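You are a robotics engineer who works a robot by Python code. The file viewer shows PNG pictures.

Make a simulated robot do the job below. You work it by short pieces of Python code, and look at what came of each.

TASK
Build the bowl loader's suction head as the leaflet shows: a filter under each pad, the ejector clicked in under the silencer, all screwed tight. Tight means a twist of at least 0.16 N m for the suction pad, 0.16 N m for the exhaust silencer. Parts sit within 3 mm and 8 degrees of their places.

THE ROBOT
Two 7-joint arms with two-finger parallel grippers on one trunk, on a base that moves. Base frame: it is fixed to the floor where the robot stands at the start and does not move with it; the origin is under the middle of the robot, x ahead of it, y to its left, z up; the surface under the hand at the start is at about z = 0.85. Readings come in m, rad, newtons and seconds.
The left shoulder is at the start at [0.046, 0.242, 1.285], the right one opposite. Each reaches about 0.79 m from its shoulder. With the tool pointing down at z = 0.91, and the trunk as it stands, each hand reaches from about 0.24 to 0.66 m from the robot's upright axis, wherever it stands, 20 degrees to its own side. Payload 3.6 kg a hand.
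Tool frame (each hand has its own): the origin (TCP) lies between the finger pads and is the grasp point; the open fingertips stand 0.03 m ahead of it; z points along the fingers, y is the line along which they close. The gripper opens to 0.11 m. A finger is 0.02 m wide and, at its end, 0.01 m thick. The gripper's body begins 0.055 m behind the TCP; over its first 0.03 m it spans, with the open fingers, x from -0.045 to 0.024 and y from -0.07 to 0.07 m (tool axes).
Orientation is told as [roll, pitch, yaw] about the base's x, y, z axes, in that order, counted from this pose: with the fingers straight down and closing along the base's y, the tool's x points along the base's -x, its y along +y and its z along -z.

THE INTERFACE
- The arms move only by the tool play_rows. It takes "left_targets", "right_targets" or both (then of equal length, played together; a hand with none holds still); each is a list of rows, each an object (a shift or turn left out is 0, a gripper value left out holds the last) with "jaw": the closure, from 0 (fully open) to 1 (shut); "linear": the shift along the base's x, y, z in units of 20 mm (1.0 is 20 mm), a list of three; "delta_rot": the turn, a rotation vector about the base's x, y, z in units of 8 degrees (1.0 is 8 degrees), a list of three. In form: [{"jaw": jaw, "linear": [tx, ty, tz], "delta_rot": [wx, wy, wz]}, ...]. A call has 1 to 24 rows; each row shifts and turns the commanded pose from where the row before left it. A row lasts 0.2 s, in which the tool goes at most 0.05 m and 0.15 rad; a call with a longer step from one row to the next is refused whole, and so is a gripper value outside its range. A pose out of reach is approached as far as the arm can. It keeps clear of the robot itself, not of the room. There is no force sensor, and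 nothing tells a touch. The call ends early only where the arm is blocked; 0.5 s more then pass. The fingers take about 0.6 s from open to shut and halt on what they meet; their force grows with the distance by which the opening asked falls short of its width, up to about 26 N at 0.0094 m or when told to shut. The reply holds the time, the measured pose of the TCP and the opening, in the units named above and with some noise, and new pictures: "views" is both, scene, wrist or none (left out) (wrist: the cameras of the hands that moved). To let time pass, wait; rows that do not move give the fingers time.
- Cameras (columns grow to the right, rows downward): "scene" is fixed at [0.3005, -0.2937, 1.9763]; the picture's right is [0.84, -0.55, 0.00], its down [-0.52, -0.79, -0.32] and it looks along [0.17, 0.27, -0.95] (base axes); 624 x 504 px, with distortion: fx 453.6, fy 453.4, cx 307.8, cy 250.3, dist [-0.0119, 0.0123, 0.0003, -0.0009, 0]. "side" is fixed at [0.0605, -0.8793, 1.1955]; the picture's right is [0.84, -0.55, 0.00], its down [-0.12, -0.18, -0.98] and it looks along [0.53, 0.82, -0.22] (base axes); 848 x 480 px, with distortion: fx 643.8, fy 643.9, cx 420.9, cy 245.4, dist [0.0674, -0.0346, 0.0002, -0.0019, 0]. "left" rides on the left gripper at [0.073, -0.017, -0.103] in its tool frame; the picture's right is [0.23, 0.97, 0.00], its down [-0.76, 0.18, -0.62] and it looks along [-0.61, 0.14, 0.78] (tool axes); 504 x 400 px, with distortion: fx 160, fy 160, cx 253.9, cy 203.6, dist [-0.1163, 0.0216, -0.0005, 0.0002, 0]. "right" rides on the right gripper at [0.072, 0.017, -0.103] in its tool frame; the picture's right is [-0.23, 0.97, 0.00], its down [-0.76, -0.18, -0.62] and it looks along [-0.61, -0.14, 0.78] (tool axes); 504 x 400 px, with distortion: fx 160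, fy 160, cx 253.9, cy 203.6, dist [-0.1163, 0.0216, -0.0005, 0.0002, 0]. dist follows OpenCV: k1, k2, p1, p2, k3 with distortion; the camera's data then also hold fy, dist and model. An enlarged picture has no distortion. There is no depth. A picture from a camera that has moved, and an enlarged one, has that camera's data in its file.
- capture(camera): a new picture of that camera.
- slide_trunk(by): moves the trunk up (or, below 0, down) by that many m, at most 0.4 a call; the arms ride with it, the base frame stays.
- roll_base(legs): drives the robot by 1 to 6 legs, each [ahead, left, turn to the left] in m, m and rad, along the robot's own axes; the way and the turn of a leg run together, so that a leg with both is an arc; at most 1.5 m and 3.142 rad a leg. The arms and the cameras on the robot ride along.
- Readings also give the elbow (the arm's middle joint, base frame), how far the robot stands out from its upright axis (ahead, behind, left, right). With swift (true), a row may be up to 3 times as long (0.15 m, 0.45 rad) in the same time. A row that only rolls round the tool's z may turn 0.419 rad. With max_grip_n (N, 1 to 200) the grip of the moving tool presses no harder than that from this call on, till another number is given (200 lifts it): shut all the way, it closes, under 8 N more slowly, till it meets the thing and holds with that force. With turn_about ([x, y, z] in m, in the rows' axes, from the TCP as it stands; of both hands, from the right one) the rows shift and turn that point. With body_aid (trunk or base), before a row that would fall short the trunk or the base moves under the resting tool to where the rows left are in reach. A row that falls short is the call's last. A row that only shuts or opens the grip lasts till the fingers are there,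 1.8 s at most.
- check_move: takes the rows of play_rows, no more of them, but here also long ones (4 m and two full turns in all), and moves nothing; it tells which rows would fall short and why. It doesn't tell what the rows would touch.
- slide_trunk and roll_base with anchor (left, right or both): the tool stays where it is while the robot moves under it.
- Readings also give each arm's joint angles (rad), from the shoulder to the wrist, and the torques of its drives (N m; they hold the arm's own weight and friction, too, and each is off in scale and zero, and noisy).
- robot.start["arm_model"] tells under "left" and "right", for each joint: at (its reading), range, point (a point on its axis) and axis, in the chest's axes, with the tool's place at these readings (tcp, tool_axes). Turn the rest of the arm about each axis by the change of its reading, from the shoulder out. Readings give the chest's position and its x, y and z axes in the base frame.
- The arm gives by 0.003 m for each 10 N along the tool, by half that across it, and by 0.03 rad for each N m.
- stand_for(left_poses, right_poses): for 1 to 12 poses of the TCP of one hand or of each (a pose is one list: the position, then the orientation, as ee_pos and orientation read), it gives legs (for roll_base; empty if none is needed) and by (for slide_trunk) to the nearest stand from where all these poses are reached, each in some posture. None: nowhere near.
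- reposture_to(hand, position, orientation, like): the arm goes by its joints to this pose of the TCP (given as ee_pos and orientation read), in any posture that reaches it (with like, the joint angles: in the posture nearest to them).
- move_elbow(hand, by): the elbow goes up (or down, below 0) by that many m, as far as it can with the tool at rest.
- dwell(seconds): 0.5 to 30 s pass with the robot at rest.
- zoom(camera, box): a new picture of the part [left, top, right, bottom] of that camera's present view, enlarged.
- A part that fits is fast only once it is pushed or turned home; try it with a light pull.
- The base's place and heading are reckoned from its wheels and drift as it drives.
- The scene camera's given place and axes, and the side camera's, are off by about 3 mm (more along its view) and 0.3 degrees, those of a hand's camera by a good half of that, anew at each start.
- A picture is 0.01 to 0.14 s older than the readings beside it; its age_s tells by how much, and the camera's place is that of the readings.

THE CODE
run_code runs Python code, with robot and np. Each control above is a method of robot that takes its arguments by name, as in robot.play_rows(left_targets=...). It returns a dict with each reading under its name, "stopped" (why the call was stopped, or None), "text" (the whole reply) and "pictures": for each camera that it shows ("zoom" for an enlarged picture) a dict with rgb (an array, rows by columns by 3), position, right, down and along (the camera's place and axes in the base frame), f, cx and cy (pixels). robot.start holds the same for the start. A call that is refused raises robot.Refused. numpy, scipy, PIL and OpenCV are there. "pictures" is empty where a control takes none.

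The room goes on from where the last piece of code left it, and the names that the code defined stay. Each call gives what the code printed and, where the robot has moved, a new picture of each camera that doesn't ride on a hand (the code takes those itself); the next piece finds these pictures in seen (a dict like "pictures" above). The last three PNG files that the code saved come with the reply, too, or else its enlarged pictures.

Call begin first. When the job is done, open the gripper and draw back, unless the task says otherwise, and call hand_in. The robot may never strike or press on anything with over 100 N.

Request:
begin()

```text
The code runs in /workdir/runs/start0.
t: 0.0
left_ee_pos: [0.5024, 0.304, 1.1533]
left_orientation: [0.0, 0.001, 0.0]
left_opening: 0.1101
left_joint angles: [1.557, 0.869, -1.258, 1.587, 2.353, -2.29, 1.538]
left_joint torques: [14.28, -1.81, 7.01, 0.52, 0.21, 0.21, 0.03]
left_elbow: [0.2695, 0.4624, 1.2733]
right_ee_pos: [0.4365, -0.1644, 1.2118]
right_orientation: [0.0, 0.0, 0.0]
right_opening: 0.1098
right_joint angles: [1.972, 0.679, -1.62, 1.824, -1.967, 2.04, -2.674]
right_joint torques: [10.48, 0.69, 9.38, -2.53, 0.01, 0.02, 0.01]
right_elbow: [0.2981, -0.4155, 1.3671]
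trunk travel left (down, up): [-0.4, 0.363]
robot x, y, heading: [0.0031, 0.0017, -0.002]
stands out: [0.553, 0.27, 0.535, 0.478]
chest position: [0.0267, 0.0006, 1.2865]
chest axes: [[0.9973, 0.0, -0.0734], [0.0, 1.0, -0.0001], [0.0734, 0.0001, 0.9973]]
at 0 s; pictures: scene, side
```

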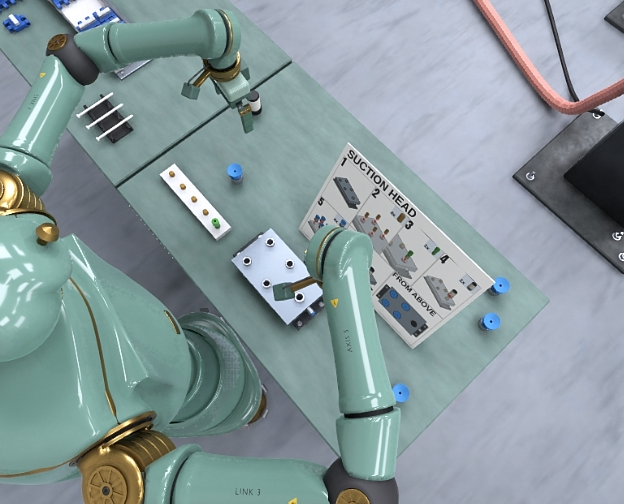

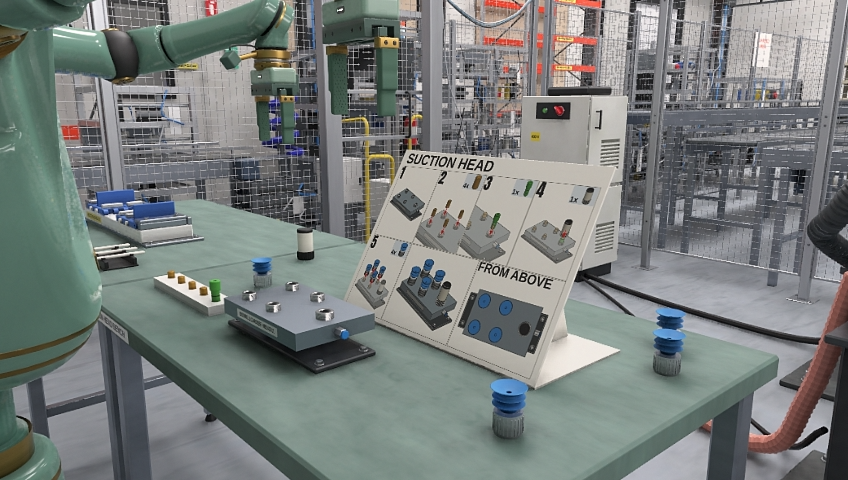

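```python
from PIL import Image
import json
def save(p,name): Image.fromarray(p['rgb']).save(name)
r=robot.zoom(camera='side',box=[340,140,630,390]); save(r['pictures']['zoom'],'a.png'); print(r['text']); print({k:v for k,v in r['pictures']['zoom'].items() if k!='rgb'}, r['pictures']['zoom']['rgb'].shape)
r=robot.zoom(camera='side',box=[140,220,400,390]); save(r['pictures']['zoom'],'b.png')
r=robot.zoom(camera='scene',box=[140,130,360,340]); save(r['pictures']['zoom'],'c.png')
print(robot.start.keys()); print(robot.start['arm_model'])
```

```text
1.93 times; it has an f, cx and cy of its own
{'position': array([ 0.0605, -0.8793,  1.1955]), 'right': array([ 0.8379, -0.5459,  0.    ]), 'down': array([-0.1184, -0.1818, -0.9762]), 'along': array([ 0.5329,  0.8179, -0.2169]), 'f': 1244.7, 'cx': 300.9, 'cy': 203.3, 'age_s': 0.104} (482, 848, 3)
dict_keys(['stopped', 'text', 't', 'left_ee_pos', 'left_orientation', 'left_opening', 'left_joint angles', 'left_joint torques', 'left_elbow', 'right_ee_pos', 'right_orientation', 'right_opening', 'right_joint angles', 'right_joint torques', 'right_elbow', 'trunk travel left (down, up)', 'robot x, y, heading', 'stands out', 'chest position', 'chest axes', 'pictures', 'arm_model'])
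{'left': {'at': [1.55736, 0.86882, -1.25891, 1.58668, 2.35218, -2.29057, 1.53781], 'range': [[-1.15192, 2.96706], [-0.40143, 2.56563], [-2.56563, 2.56563], [0.03491, 2.51327], [-2.86234, 2.86234], [-2.86234, 2.86234], [-3.00197, 3.00197]], 'point': [[0.0193, 0.1736, 0.0002], [0.0193, 0.2416, 0.0002], [0.0798, 0.3131, -0.0005], [0.2421, 0.462, 0.0063], [0.3276, 0.4262, 0.0336], [0.4687, 0.3035, 0.0919], [0.4727, 0.3035, 0.037]], 'axis': [[0.0, -1.0, -0.0001], [0.013, -0.0001, 0.9999], [-0.6457, -0.7636, 0.0084], [0.2219, -0.1981, -0.9547], [-0.7203, 0.6266, -0.2975], [-0.8996, -0.0291, 0.4357], [-0.073, 0.0, 0.9973]], 'slides': [False, False, False, False, False, False, False], 'tcp': [0.4826, 0.3035, -0.0976], 'tool_axes': [[-0.9973, -0.0007, -0.073], [-0.0007, 1.0, -0.0001], [0.073, 0.0, -0.9973]]}, 'right': {'at': [1.97275, 0.67858, -1.61914, 1.82369, -1.96629, 2.04029, -2.67367], 'range': [[-1.15192, 2.96706], [-0.40143, 2.56563], [-2.56563, 2.56563], [0.03491, 2.51327], [-2.86234, 2.86234], [-2.86234, 2.86234], [-3.00197, 3.00197]], 'point': [[0.0193, -0.1737, 0.0002], [0.0193, -0.2418, 0.0002], [0.0864, -0.3005, 0.0287], [0.2602, -0.4149, 0.1012], [0.3214, -0.3431, 0.1222], [0.3993, -0.1649, 0.1454], [0.4033, -0.1649, 0.0905]], 'axis': [[0.0, -1.0, -0.0001], [0.3916, 0.0001, -0.9201], [0.7163, -0.6277, 0.3048], [-0.3633, 0.0375, 0.9309], [0.3975, 0.9099, 0.1184], [-0.3533, 0.7727, -0.5274], [0.073, 0.0, -0.9973]], 'slides': [False, False, False, False, False, False, False], 'tcp': [0.4131, -0.1649, -0.0441], 'tool_axes': [[-0.9973, -0.0004, -0.0731], [-0.0004, 1.0, 0.0], [0.073, 0.0, -0.9973]]}}
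at 0 s; pictures: a.png, b.png, c.png
```

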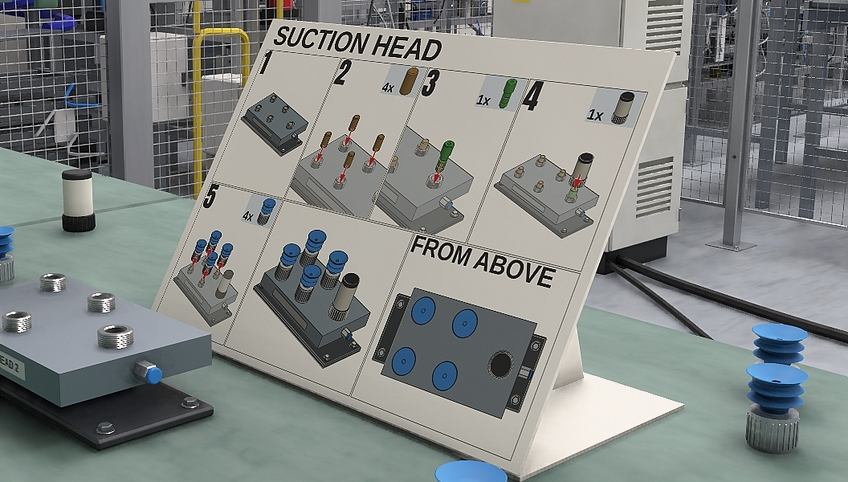

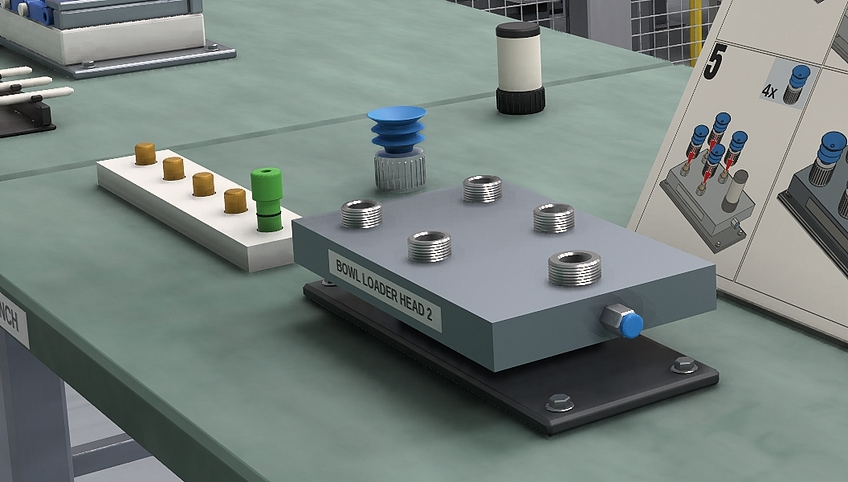

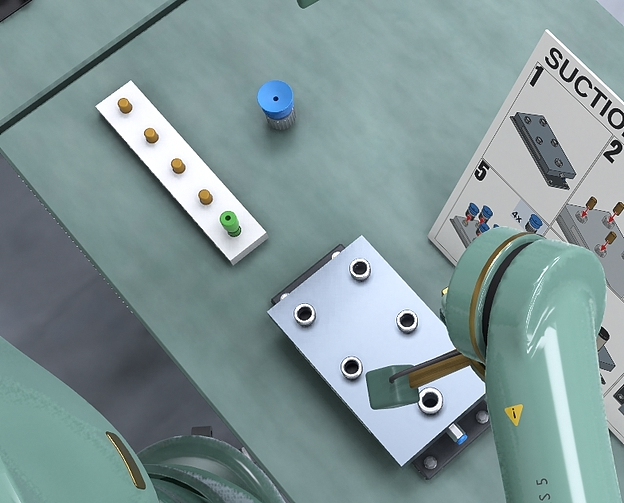

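```python
r=robot.zoom(camera='side',box=[385,160,525,265]); save(r['pictures']['zoom'],'a.png')
r=robot.zoom(camera='side',box=[470,170,610,275]); save(r['pictures']['zoom'],'b.png')
r=robot.zoom(camera='side',box=[345,230,565,370]); save(r['pictures']['zoom'],'c.png')
```

```text
at 0 s; pictures: a.png, b.png, c.png
```

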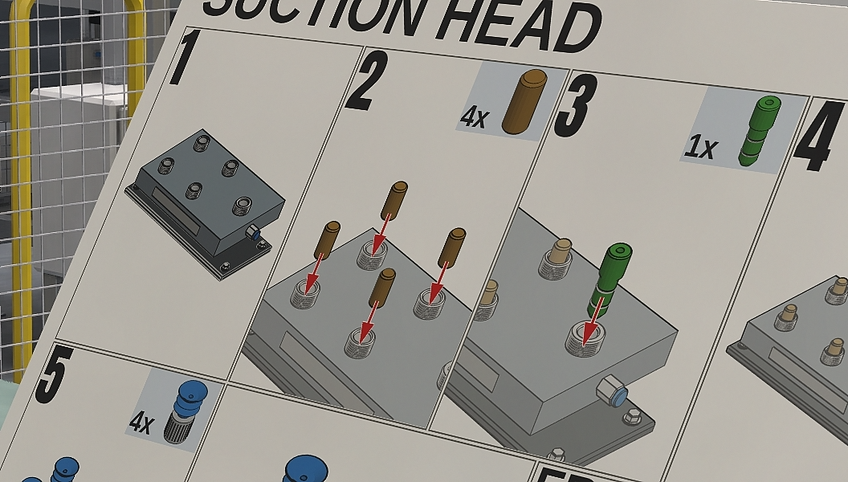

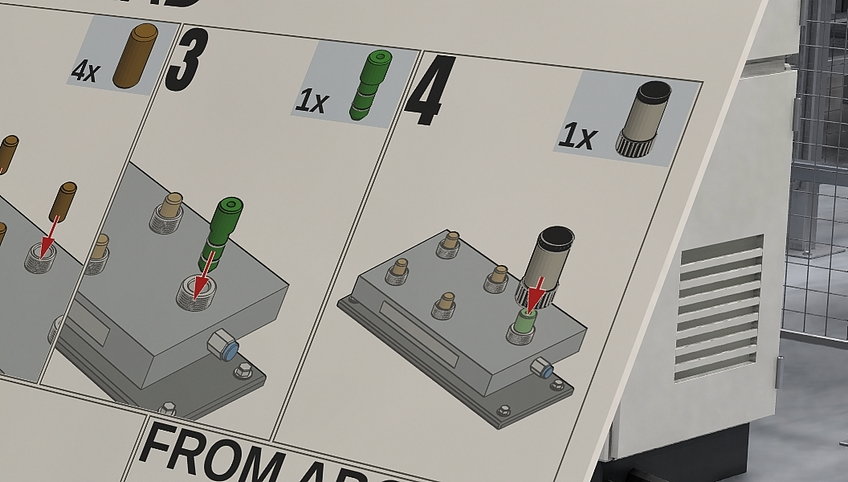

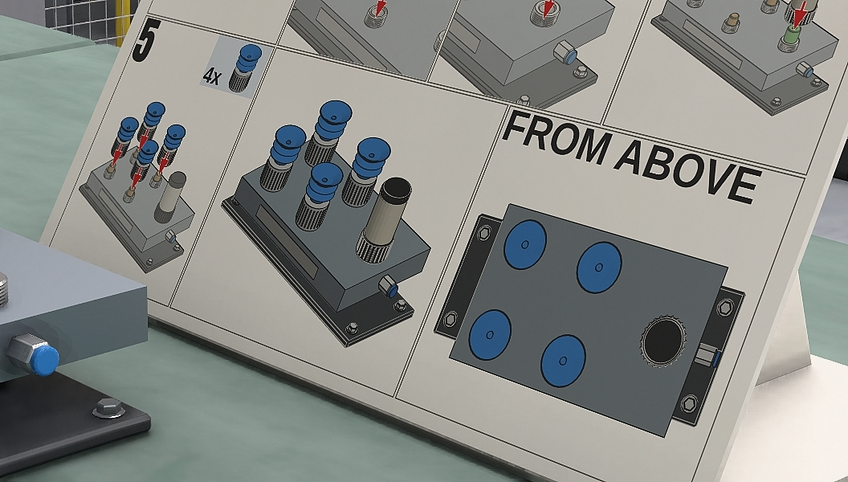

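```python
import cv2, time
from scipy.spatial.transform import Rotation as Rot
np.set_printoptions(precision=4,suppress=True,linewidth=150)
R0=np.diag([-1.,1,-1])
def o2R(o): return Rot.from_euler('xyz',o).as_matrix()@R0
def R2o(R): return Rot.from_matrix(R@R0.T).as_euler('xyz')
def ray(p,uv):
    u,v=uv
    if 'dist' in p and p['dist'] is not None:
        K=np.array([[p['f'],0,p['cx']],[0,p.get('fy',p['f']),p['cy']],[0,0,1]])
        x,y=cv2.undistortPointsIter(np.array([[[u,v]]],float),K,np.array(p['dist'],float),None,None,(3,100,1e-9))[0,0]
    else: x,y=(u-p['cx'])/p['f'],(v-p['cy'])/p['f']
    d=x*np.array(p['right'])+y*np.array(p['down'])+np.array(p['along'])
    return np.array(p['position']),d/np.linalg.norm(d)
def onz(p,uv,z):
    o,d=ray(p,uv); return o+d*(z-o[2])/d[2]
def proj(p,X):
    X=np.atleast_2d(X)-p['position']
    c=np.stack([X@p['right'],X@p['down'],X@p['along']],1)
    if 'dist' in p and p['dist'] is not None:
        K=np.array([[p['f'],0,p['cx']],[0,p.get('fy',p['f']),p['cy']],[0,0,1]])
        return cv2.projectPoints(c,np.zeros(3),np.zeros(3),K,np.array(p['dist'],float))[0][:,0]
    return np.stack([p['cx']+p['f']*c[:,0]/c[:,2],p['cy']+p['f']*c[:,1]/c[:,2]],1)
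def tri(*obs):
    A=np.zeros((3,3));b=np.zeros(3);L=[]
    for p,uv in obs:
        o,d=ray(p,uv);M=np.eye(3)-np.outer(d,d);A+=M;b+=M@o;L.append((M,o))
    X=np.linalg.solve(A,b)
    return X,[round(float(np.linalg.norm(M@(X-o))*1000),2) for M,o in L]
def cap(c):
    r=robot.capture(camera=c); return r['pictures'][c]
def zm(c,box):
    return robot.zoom(camera=c,box=[int(round(b)) for b in box])['pictures']['zoom']
r=robot.capture(camera='left'); print(r.keys()); print(r['text']); pl=r['pictures']['left']; print({k:v for k,v in pl.items() if k!='rgb'})
pr=cap('right'); save(pl,'a.png'); save(pr,'b.png')
S=robot.start['pictures']['scene']; D=robot.start['pictures']['side']
for n,a,b in [('p1',(247,261),(249,295)),('p2',(270,242),(292,285)),('p3',(267,284),(273,305)),('p4',(290,264),(318,295)),('p5',(299,297),(325,313)),('ej',(215,221),(215,281)),('f1',(172,173),(171,272)),('padA',(235,171),(261,259)),('sil',(254,96),(305,229)),('padB',(400,393),(509,386)),('padC',(489,321),(669,334)),('padD',(500,286),(670,312))]:
    print(n,tri((S,a),(D,b)))
```

```text
dict_keys(['stopped', 'text', 'taken', 'pictures'])
taken
{'position': array([0.4299, 0.2861, 1.2568]), 'right': array([-0.2283,  0.9736,  0.0001]), 'down': array([0.7626, 0.1787, 0.6218]), 'along': array([ 0.6054,  0.142 , -0.7832]), 'f': 160.0, 'cx': 253.9, 'cy': 203.6, 'fy': 160.0, 'dist': array([-0.1163,  0.0216, -0.0005,  0.0002,  0.    ]), 'model': 'radial', 'age_s': 0.09}
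p1 (array([0.3592, 0.0683, 0.9046]), [2.39, 2.39])
p2 (array([0.433 , 0.0792, 0.9062]), [2.64, 2.64])
p3 (array([ 0.3693, -0.0093,  0.9075]), [1.69, 1.69])
p4 (array([0.4441, 0.0029, 0.9068]), [2.63, 2.63])
p5 (array([ 0.418 , -0.0788,  0.9056]), [2.6, 2.6])
ej (array([0.3463, 0.2086, 0.8962]), [3.2, 3.2])
f1 (array([0.318 , 0.4077, 0.8721]), [3.04, 3.04])
padA (array([0.4608, 0.3037, 0.8999]), [2.76, 2.76])
sil (array([0.6223, 0.471 , 0.914 ]), [3.5, 3.5])
padB (array([ 0.4902, -0.3899,  0.8974]), [1.81, 1.81])
padC (array([ 0.7707, -0.3773,  0.8954]), [5.4, 5.4])
padD (array([ 0.8474, -0.3244,  0.8974]), [3.64, 3.64])
at 0 s; pictures: a.png, b.png
```

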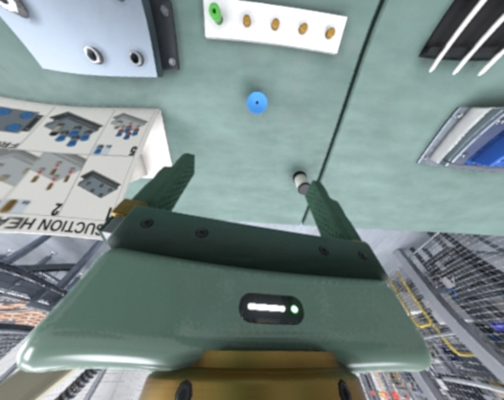

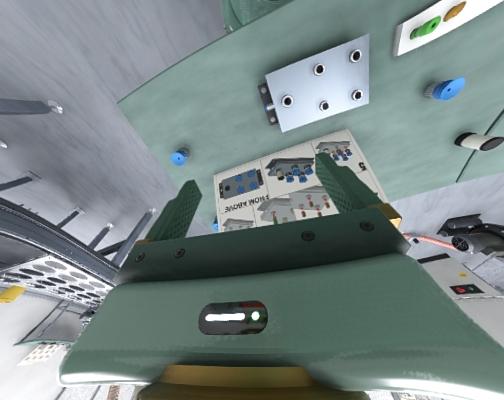

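```python
for n,a,b in [('TL',(349,143),(406,150)),('TR',(495,280),(618,166)),('BL',(299,229),(344,300)),('BR',(413,348),(531,388)),('corner',(549,300),(778,358))]:
    print(n,tri((S,a),(D,b)))
last={}
def upd(r):
    global last
    if 'left_ee_pos' in r: last=r
    return r
def pose(h): return np.array(last[h+'_ee_pos']),o2R(last[h+'_orientation'])
def rd(t=0.5): return upd(robot.dwell(seconds=t))
L=[]
for i in range(6):
    r=rd(); L.append(list(r['left_ee_pos'])+list(r['left_orientation'])+list(r['left_joint torques'])+[r['left_opening']])
print(np.array(L)); print(r['text'])
r1=robot.zoom(camera='side',box=[470,360,560,450]); save(r1['pictures']['zoom'],'a.png')
r1=robot.zoom(camera='side',box=[190,220,330,310]); save(r1['pictures']['zoom'],'b.png')
```

```text
TL (array([0.672 , 0.1101, 1.1118]), [1.14, 1.14])
TR (array([ 0.7394, -0.3044,  1.1117]), [4.02, 4.02])
BL (array([0.5234, 0.082 , 0.8642]), [5.27, 5.27])
BR (array([ 0.587 , -0.3255,  0.8459]), [0.85, 0.85])
corner (array([ 0.9592, -0.4233,  0.8369]), [3.61, 3.61])
[[ 0.5024  0.3039  1.1533  0.      0.001   0.     14.39   -1.99    6.88    0.41    0.19    0.22    0.03    0.1101]
 [ 0.5024  0.304   1.1533  0.      0.001   0.     14.36   -1.84    6.94    0.47    0.22    0.22    0.01    0.1101]
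 [ 0.5024  0.304   1.1533  0.      0.001   0.     14.26   -1.91    6.96    0.38    0.21    0.21    0.04    0.1101]
 [ 0.5024  0.304   1.1533  0.      0.001   0.     14.28   -2.01    6.95    0.46    0.17    0.22    0.03    0.1101]
 [ 0.5024  0.304   1.1533  0.      0.001   0.     14.31   -2.15    6.88    0.44    0.21    0.23    0.03    0.1101]
 [ 0.5024  0.304   1.1533  0.      0.001   0.     14.19   -1.89    6.97    0.5     0.19    0.21    0.04    0.1101]]
t: 3.1
left_ee_pos: [0.5024, 0.304, 1.1533]
left_orientation: [0.0, 0.001, 0.0]
left_opening: 0.1101
left_joint angles: [1.557, 0.869, -1.258, 1.587, 2.353, -2.29, 1.538]
left_joint torques: [14.19, -1.89, 6.97, 0.5, 0.19, 0.21, 0.04]
left_elbow: [0.2695, 0.4624, 1.2733]
right_ee_pos: [0.4365, -0.1644, 1.2118]
right_orientation: [0.0, 0.0, 0.0]
right_opening: 0.1098
right_joint angles: [1.972, 0.679, -1.62, 1.824, -1.967, 2.04, -2.674]
right_joint torques: [10.12, 0.31, 8.38, -2.97, -0.02, -0.02, -0.03]
right_elbow: [0.2981, -0.4155, 1.3671]
trunk travel left (down, up): [-0.4, 0.363]
robot x, y, heading: [0.0031, 0.0017, -0.002]
stands out: [0.553, 0.27, 0.535, 0.478]
chest position: [0.0267, 0.0006, 1.2865]
chest axes: [[0.9973, 0.0, -0.0734], [0.0, 1.0, -0.0001], [0.0734, 0.0001, 0.9973]]
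at 3 s; pictures: scene, side, a.png, b.png
```

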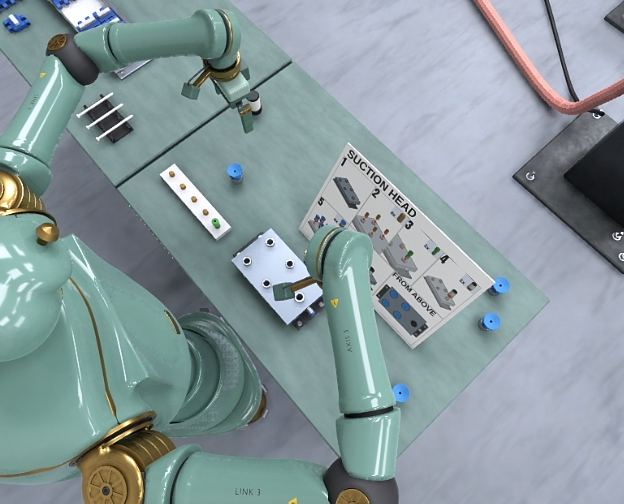

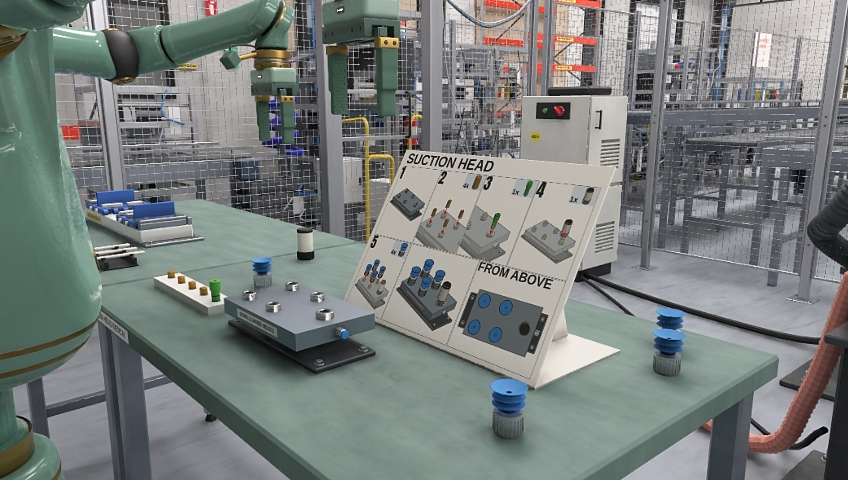

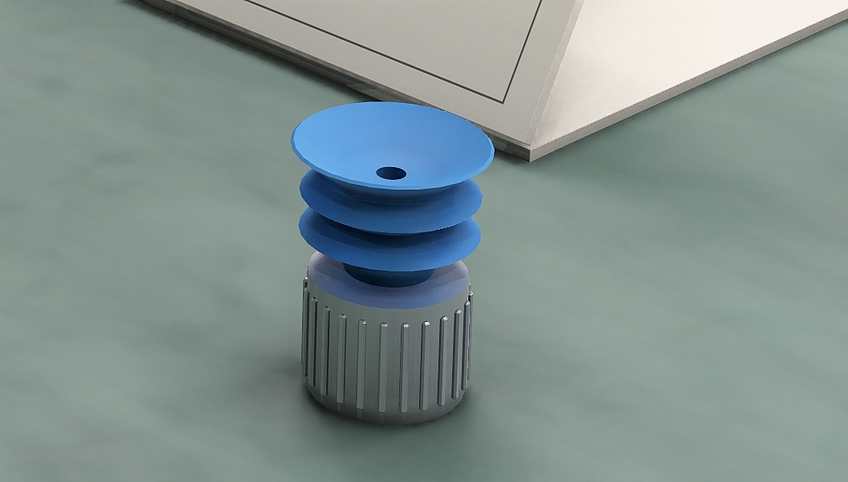

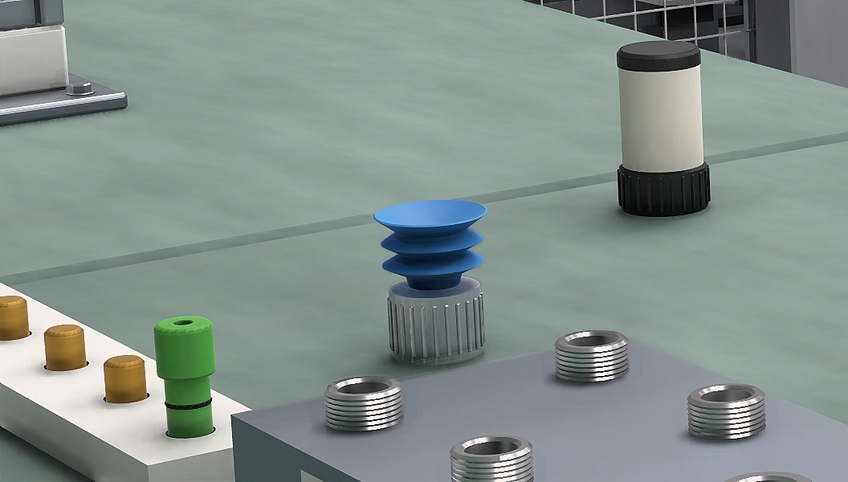

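```python
cmd={h:pose(h) for h in ('left','right')}
def Ry(deg,pitch=0,roll=0): return o2R(np.radians([roll,pitch,deg]))
def mkrows(p0,Ra,p1,Rb,v=0.035,w=0.14,nmin=1):
    dp=np.array(p1)-p0; rv=Rot.from_matrix(Rb@Ra.T).as_rotvec()
    n=int(max(nmin,np.ceil(np.linalg.norm(dp)/v-1e-9),np.ceil(np.linalg.norm(rv)/w-1e-9)))
    return [{'linear':list(map(float,dp/n/0.02)),'delta_rot':list(map(float,rv/n/np.radians(8)))} for i in range(n)]
def play(h,rows,**kw):
    for i in range(0,len(rows),24):
        r=upd(robot.play_rows(**{h+'_targets':rows[i:i+24]},**kw))
        if r['stopped']:
            print('STOPPED',r['stopped']); print(r['text']); cmd[h]=pose(h); raise RuntimeError('stopped')
    return r
def st(h):
    p,R=pose(h); e=(p-cmd[h][0])*1000; er=Rot.from_matrix(R@cmd[h][1].T).as_rotvec()
    print(h,'t',last['t'],'p',p,'o',np.round(np.degrees(R2o(R)),1),'err mm',np.round(e,1),'mrad',np.round(er*1000),'open',last[h+'_opening'],'q7',last[h+'_joint angles'][6],'tq',last[h+'_joint torques'])
def mv(h,p=None,R=None,jaw=None,v=0.035,w=0.14,q=False,nmin=1,**kw):
    p=cmd[h][0] if p is None else np.array(p,float); R=cmd[h][1] if R is None else R
    rows=mkrows(*cmd[h],p,R,v,w,nmin)
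    if jaw is not None: rows[0]['jaw']=jaw
    r=play(h,rows,**kw); cmd[h]=(p.copy(),R.copy())
    if not q: st(h)
    return r
def mr(h,d,**kw): return mv(h,cmd[h][0]+np.array(d),**kw)
def chk(h,p,R=None):
    R=cmd[h][1] if R is None else R
    rows=mkrows(*cmd[h],np.array(p),R,0.1,0.4)
    print(robot.check_move(**{h+'_targets':rows})['text'])
def jw(o): return float(np.clip(1-o/0.11,0,1))
def grip(h,jaw,q=False,**kw):
    r=play(h,[{'jaw':jaw}],**kw)
    if not q: st(h)
    return r
mv('right',[0.40,-0.36,1.2],Ry(0))
mv('left',[0.38,0.30,1.0],Ry(0))
pl=cap('left'); save(pl,'a.png')
print(last['text'])
```

```text
right t 5.5 p [ 0.401  -0.3503  1.2004] o [-0.2 -0.2  0.1] err mm [1.  9.7 0.4] mrad [-3. -3.  1.] open 0.1098 q7 -3.011 tq [7.02, -5.76, 8.56, -4.17, -0.13, 0.08, 0.05]
left t 7.0 p [0.3777 0.3009 1.    ] o [0. 0. 0.] err mm [-2.3  0.9  0. ] mrad [0. 0. 0.] open 0.1101 q7 1.51 tq [10.3, 1.54, 6.42, 1.34, 0.28, 0.22, -0.02]
t: 7.0
left_ee_pos: [0.3777, 0.3009, 1.0]
left_orientation: [0.0, 0.0, 0.0]
left_opening: 0.1101
left_joint angles: [1.098, 1.14, -1.26, 2.096, 1.864, -1.836, 1.51]
left_joint torques: [10.3, 1.54, 6.42, 1.34, 0.28, 0.22, -0.02]
left_elbow: [0.1839, 0.5122, 1.2128]
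right_ee_pos: [0.4007, -0.35, 1.2006]
right_orientation: [-0.003, -0.003, 0.001]
right_opening: 0.1098
right_joint angles: [2.695, 1.026, -2.548, 1.957, -1.644, 1.681, -3.012]
right_joint torques: [7.48, -5.82, 8.43, -4.1, -0.12, 0.06, 0.05]
right_elbow: [0.1542, -0.5007, 1.4281]
left joints allow a turn about the tool's z of: [4.538, -1.396]
trunk travel left (down, up): [-0.4, 0.363]
robot x, y, heading: [0.0031, 0.0017, -0.002]
stands out: [0.446, 0.27, 0.584, 0.578]
chest position: [0.0254, 0.0014, 1.2875]
chest axes: [[0.9974, -0.0001, -0.0724], [0.0, 1.0, -0.0002], [0.0724, 0.0002, 0.9974]]
at 7 s; pictures: scene, side, a.png
```

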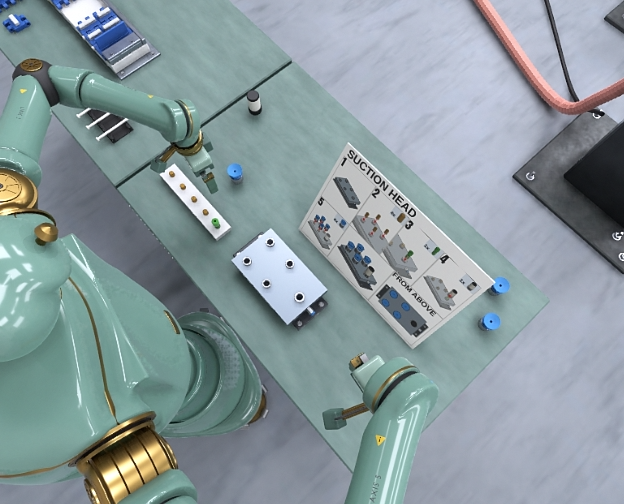

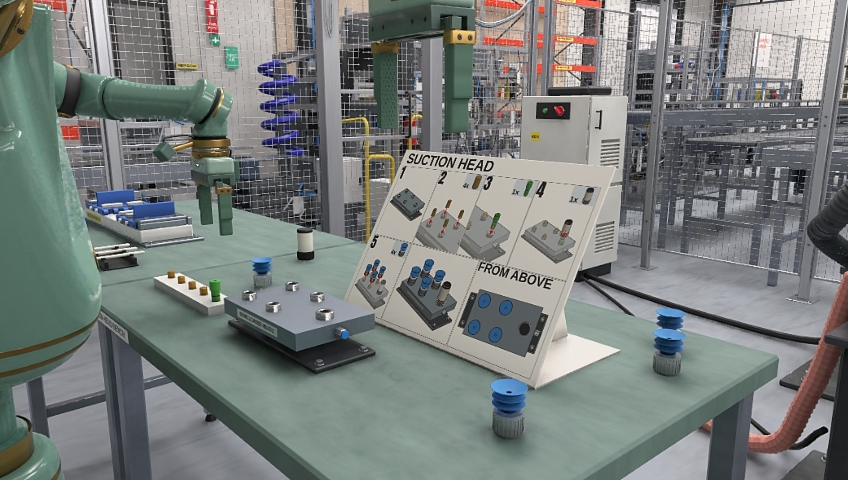

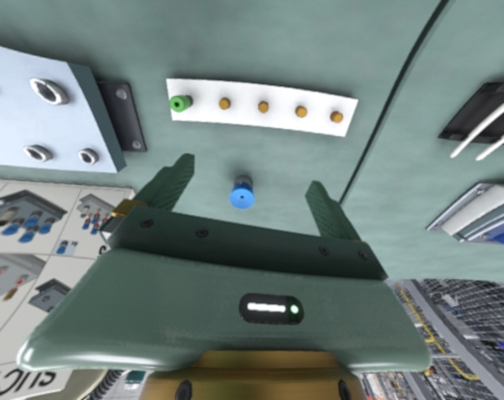

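```python
rd(); st('left'); st('right')
play('left',[{}]); st('left')
play('left',[{'linear':[2.3/20,-0.9/20,0]}]); st('left')
rd(); st('left')
z=zm('left',[150,40,370,200]); save(z,'a.png'); print(z['rgb'].shape,{k:v for k,v in z.items() if k!='rgb'})
z=zm('left',[160,70,244,137]); save(z,'b.png'); print(z['rgb'].shape,{k:v for k,v in z.items() if k!='rgb'})
```

```text
left t 7.5 p [0.3783 0.3002 0.9999] o [0.  0.1 0. ] err mm [-1.7  0.2 -0.1] mrad [0. 1. 0.] open 0.1101 q7 1.51 tq [10.07, 0.78, 6.37, 1.47, 0.22, 0.19, 0.02]
right t 7.5 p [ 0.401  -0.3501  1.2004] o [-0.2 -0.2  0.1] err mm [1.  9.9 0.4] mrad [-3. -3.  1.] open 0.1098 q7 -3.011 tq [7.34, -6.07, 8.25, -4.71, -0.01, 0.02, 0.06]
left t 7.8 p [0.3784 0.3001 0.9999] o [0.  0.1 0. ] err mm [-1.6  0.1 -0.1] mrad [0. 1. 0.] open 0.1101 q7 1.51 tq [9.93, 1.08, 6.43, 1.53, 0.21, 0.21, 0.05]
left t 8.3 p [0.3815 0.3002 0.9989] o [-0.   0.1  0.1] err mm [ 1.5  0.2 -1.1] mrad [-0.  1.  2.] open 0.1101 q7 1.51 tq [10.28, 0.99, 6.36, 1.66, 0.21, 0.18, 0.08]
left t 8.8 p [0.3814 0.3002 0.9989] o [0.  0.1 0. ] err mm [ 1.4  0.2 -1.1] mrad [0. 1. 0.] open 0.1101 q7 1.51 tq [9.58, 1.76, 6.42, 1.76, 0.2, 0.23, 0.03]
(396, 504, 3) {'position': array([0.3089, 0.282 , 1.1023]), 'right': array([-0.2309,  0.973 , -0.0004]), 'down': array([0.7615, 0.1809, 0.6224]), 'along': array([ 0.6057,  0.1434, -0.7827]), 'f': 312.5, 'cx': 237.5, 'cy': 388.8, 'age_s': 0.111}
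(396, 504, 3) {'position': array([0.3089, 0.282 , 1.1023]), 'right': array([-0.2309,  0.973 , -0.0004]), 'down': array([0.7615, 0.1809, 0.6224]), 'along': array([ 0.6057,  0.1434, -0.7827]), 'f': 762.9, 'cx': 529.5, 'cy': 719.8, 'age_s': 0.111}
at 9 s; pictures: scene, side, a.png, b.png
```

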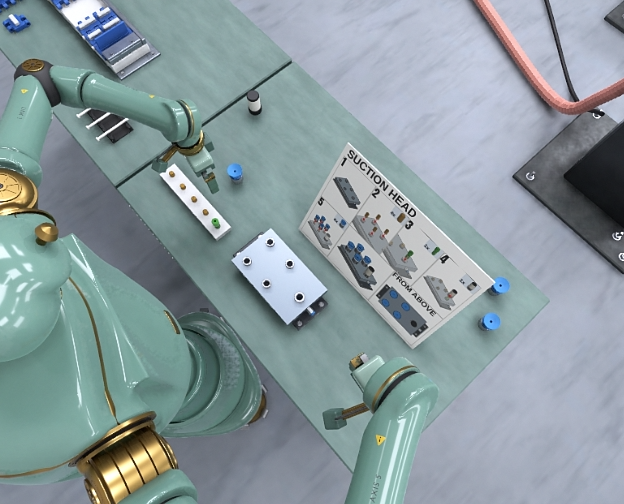

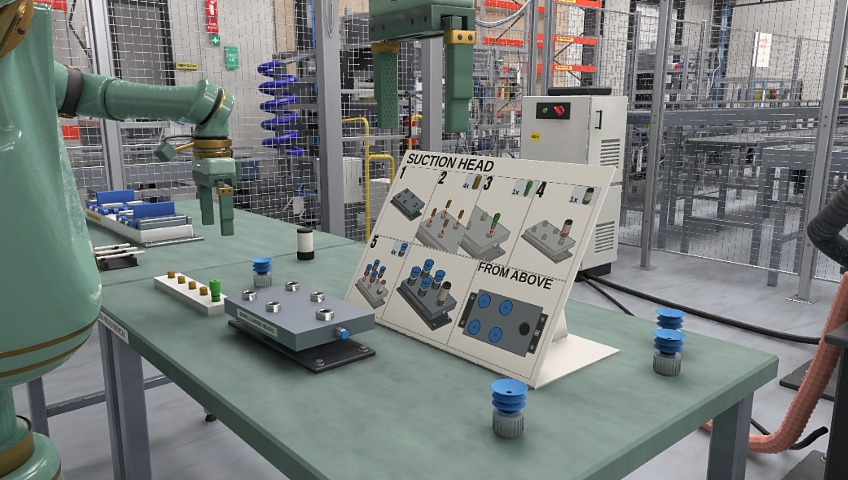

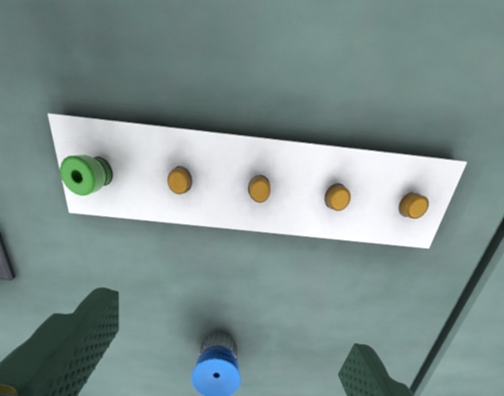

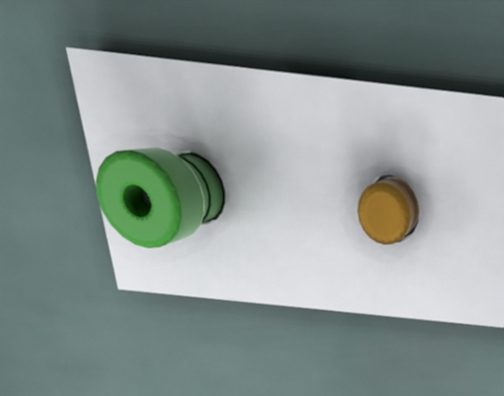

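```python
cmd['left']=(cmd['left'][0]+np.array([0.0023,-0.0009,0]),cmd['left'][1])
cmd['right']=pose('right')
CAMT={}
for h in ('left','right'):
    p_=cap(h); rd(); P,R=pose(h); p_=cap(h)
    CAMT[h]=(R.T@(p_['position']-P),R.T@np.stack([p_['right'],p_['down'],p_['along']],1),{k:p_[k] for k in ('f','fy','cx','cy','dist')})
print(CAMT)
def rawcam(h):
    if h in ('scene','side'): return S if h=='scene' else D
    P,R=pose(h); t,A,K=CAMT[h]; A=R@A
    return dict(position=P+R@t,right=A[:,0],down=A[:,1],along=A[:,2],**K)
def look(h,X,half=0.02,minw=None):
    c=rawcam(h); X=np.array(X,float)
    pts=proj(c,[X+half*np.array(d) for d in [(1,0,0),(-1,0,0),(0,1,0),(0,-1,0),(0,0,1),(0,0,-1)]])
    W,H={'scene':(624,504),'side':(848,480)}.get(h,(504,400))
    m=proj(c,X)[0]; hw=np.abs(pts-m).max(0); hw=np.maximum(hw,[W/14,H/14])
    box=[max(0,m[0]-hw[0]),max(0,m[1]-hw[1]),min(W,m[0]+hw[0]),min(H,m[1]+hw[1])]
    z=zm(h,box); z['cam']=h
    if h in ('left','right'): z['P'],z['R']=pose(h)
    return z
def rect(p,X,half=0.02,n=400):
    # top-down: image right = -y, image up = +x
    g=(np.arange(n)-(n-1)/2)*2*half/n
    gx,gy=np.meshgrid(-g,-g,indexing='ij')
    P=np.stack([X[0]+gx.ravel(),X[1]+gy.ravel(),np.full(n*n,X[2])],1)
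    uv=proj(p,P).astype(np.float32).reshape(n,n,2)
    return cv2.remap(p['rgb'],uv[...,0],uv[...,1],cv2.INTER_CUBIC)
def mont(ims,name,cols=3):
    ims=[i['rgb'] if isinstance(i,dict) else i for i in ims]
    h=max(i.shape[0] for i in ims); w=max(i.shape[1] for i in ims); cols=min(cols,len(ims)); rows=-(-len(ims)//cols)
    M=np.zeros((rows*h,cols*w,3),np.uint8)
    for k,i in enumerate(ims): M[k//cols*h:k//cols*h+i.shape[0],k%cols*w:k%cols*w+i.shape[1]]=i
    Image.fromarray(M).save(name)
PORT={1:np.array([0.3592,0.0683,0.905]),2:np.array([0.433,0.0792,0.905]),3:np.array([0.3693,-0.0093,0.905]),4:np.array([0.4441,0.0029,0.905]),5:np.array([0.418,-0.0788,0.905])}
mv('left',[0.42,0.02,0.98],Ry(0)); rd()
pl=cap('left'); save(pl,'a.png')
V=[{k:look('left',PORT[k]) for k in PORT}]
mont(list(V[0].values()),'b.png')
mont([rect(V[0][k],PORT[k]) for k in PORT],'c.png')
```

```text
{'left': (array([ 0.0726, -0.0181, -0.1032]), array([[ 0.231 , -0.7609, -0.6064],
       [ 0.973 ,  0.181 ,  0.1436],
       [ 0.0005, -0.6232,  0.7822]]), {'f': 160.0, 'fy': 160.0, 'cx': 253.9, 'cy': 203.6, 'dist': array([-0.1163,  0.0216, -0.0005,  0.0002,  0.    ])}), 'right': (array([ 0.0744,  0.017 , -0.1057]), array([[-0.2262, -0.7609, -0.6082],
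       [ 0.9741, -0.1775, -0.14  ],
       [-0.0014, -0.6241,  0.7814]]), {'f': 160.0, 'fy': 160.0, 'cx': 253.9, 'cy': 203.6, 'dist': array([-0.1163,  0.0216, -0.0005,  0.0002,  0.    ])})}
left t 12.2 p [0.4182 0.0192 0.9801] o [0.  0.1 0. ] err mm [-1.8 -0.8  0.1] mrad [0. 1. 0.] open 0.1101 q7 2.011 tq [13.74, -3.55, 6.98, 2.67, 0.1, 0.33, -0.01]
at 13 s; pictures: scene, side, a.png, b.png, c.png
```

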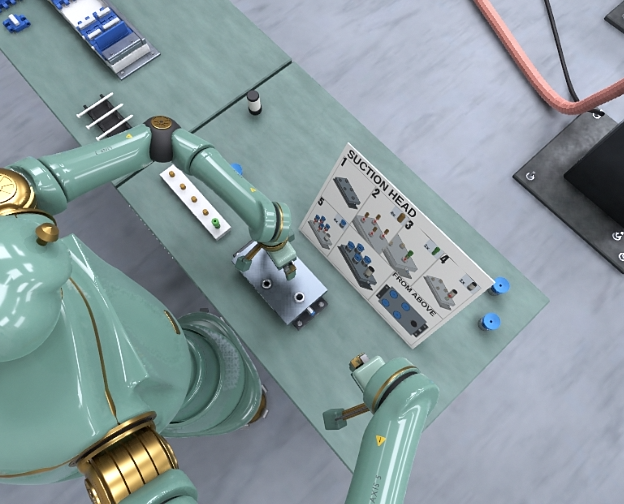

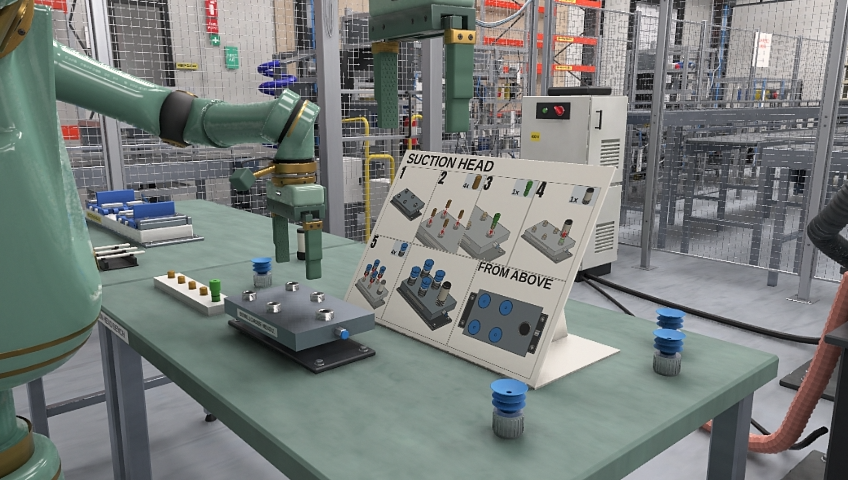

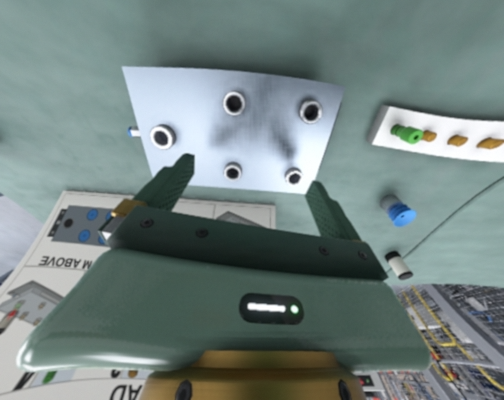

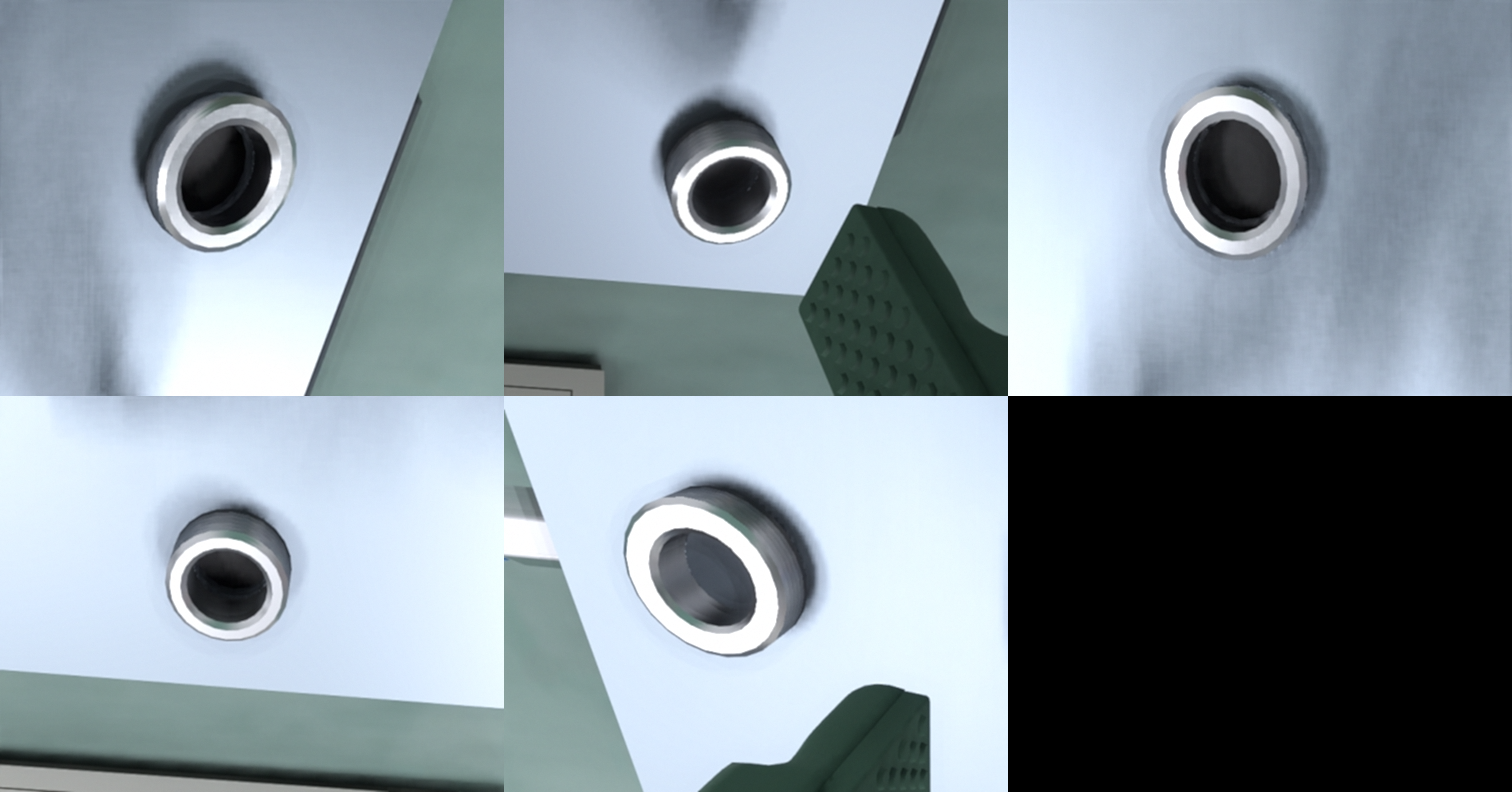

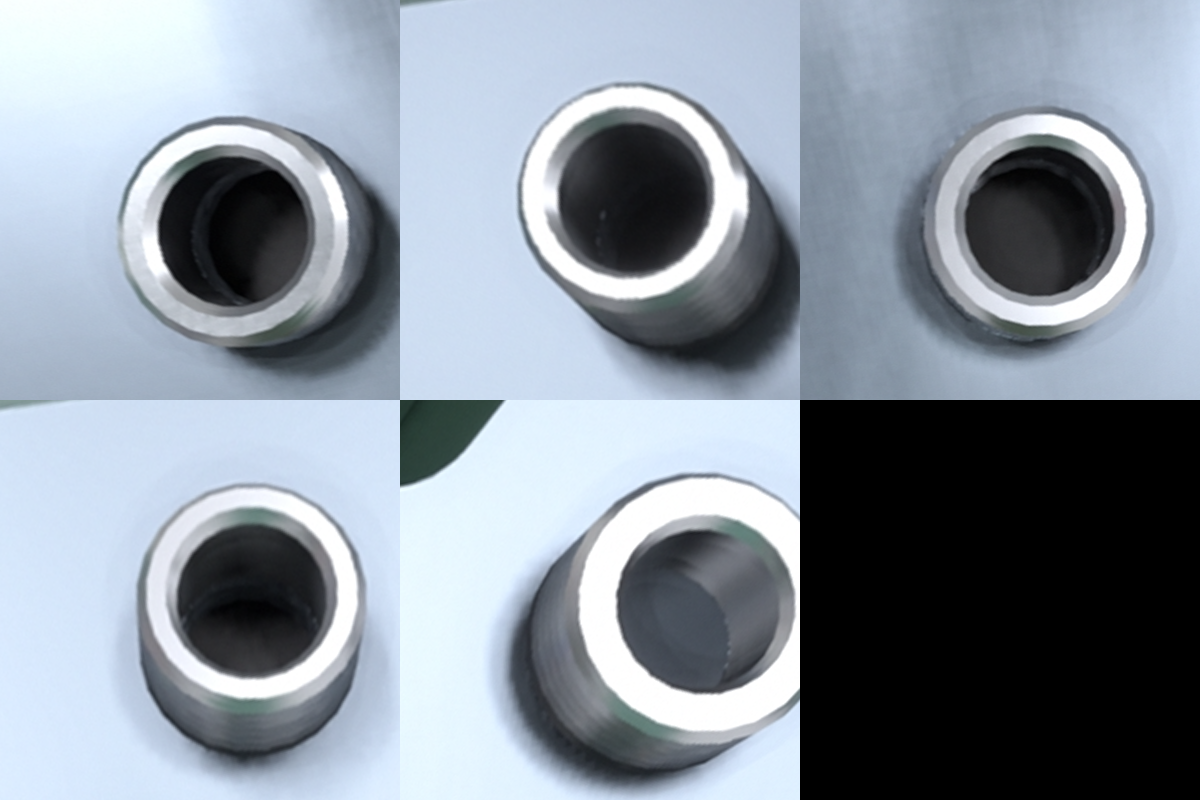

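```python
for p,y in [([0.42,0.05,0.98],45),([0.40,0.02,1.02],0),([0.42,-0.01,0.98],-45),([0.40,-0.02,0.98],-90),([0.38,-0.01,0.98],-135),([0.38,0.0,0.99],-175)]:
    mv('left',p,Ry(y)); rd(1.0)
    V.append({k:look('left',PORT[k]+[0,-0.004,0]) for k in PORT})
mont([rect(v[k],PORT[k]+[0,-0.004,0],n=200) for k in PORT for v in V],'c.png',cols=len(V))
print(last['text'])
```

```text
left t 14.3 p [0.4199 0.05   0.9801] o [-0.   0.1 45.1] err mm [-0.1  0.   0.1] mrad [-1.  1.  2.] open 0.1101 q7 2.749 tq [13.61, -2.8, 6.59, 2.28, 0.1, 0.3, -0.02]
left t 17.0 p [0.3994 0.019  1.0208] o [ 0.   0.1 -0.2] err mm [-0.6 -1.   0.8] mrad [ 0.  1. -4.] open 0.1101 q7 2.145 tq [14.05, -3.85, 6.55, 1.76, 0.11, 0.3, 0.07]
left t 19.7 p [ 0.4196 -0.0108  0.9815] o [ -0.5   0.  -44.8] err mm [-0.4 -0.8  1.5] mrad [-6.  6.  3.] open 0.1101 q7 1.272 tq [13.79, -4.18, 6.26, 3.18, 0.11, 0.3, 0.07]
left t 22.3 p [ 0.3998 -0.0223  0.9806] o [ -0.1   0.2 -89.9] err mm [-0.2 -2.3  0.6] mrad [3. 1. 2.] open 0.1101 q7 0.581 tq [13.81, -5.41, 5.8, 2.92, 0.26, 0.15, 0.08]
left t 24.8 p [ 0.3801 -0.0113  0.9803] o [  -0.1    0.  -135. ] err mm [ 0.1 -1.3  0.3] mrad [1. 1. 0.] open 0.1101 q7 -0.11 tq [12.6, -5.59, 5.82, 3.3, 0.11, 0.16, 0.02]
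left t 27.1 p [ 0.3777 -0.001   0.9913] o [   0.1   -0.2 -174.9] err mm [-2.3 -1.   1.3] mrad [-1.  4.  1.] open 0.1101 q7 -0.742 tq [12.88, -4.7, 5.36, 3.87, 0.21, 0.17, 0.0]
t: 28.1
left_ee_pos: [0.3781, -0.0011, 0.9908]
left_orientation: [0.001, -0.004, -3.053]
left_opening: 0.1101
left_joint angles: [0.986, 0.166, -1.18, 1.772, 1.894, -2.442, -0.744]
left_joint torques: [12.65, -5.25, 5.53, 3.62, 0.16, 0.21, 0.04]
left_elbow: [0.2983, 0.2666, 1.1036]
right_ee_pos: [0.401, -0.3508, 1.2006]
right_orientation: [-0.003, -0.003, 0.001]
right_opening: 0.1098
right_joint angles: [2.698, 1.026, -2.55, 1.957, -1.646, 1.684, -3.014]
right_joint torques: [7.2, -6.33, 8.18, -4.22, -0.06, 0.09, 0.01]
right_elbow: [0.154, -0.4989, 1.4271]
trunk travel left (down, up): [-0.4, 0.363]
robot x, y, heading: [0.0031, 0.0017, -0.002]
stands out: [0.479, 0.27, 0.327, 0.579]
chest position: [0.0266, -0.001, 1.2884]
chest axes: [[0.9973, 0.0, -0.0731], [0.0, 1.0, 0.0002], [0.0731, -0.0002, 0.9973]]
at 28 s; pictures: scene, side, c.png
```

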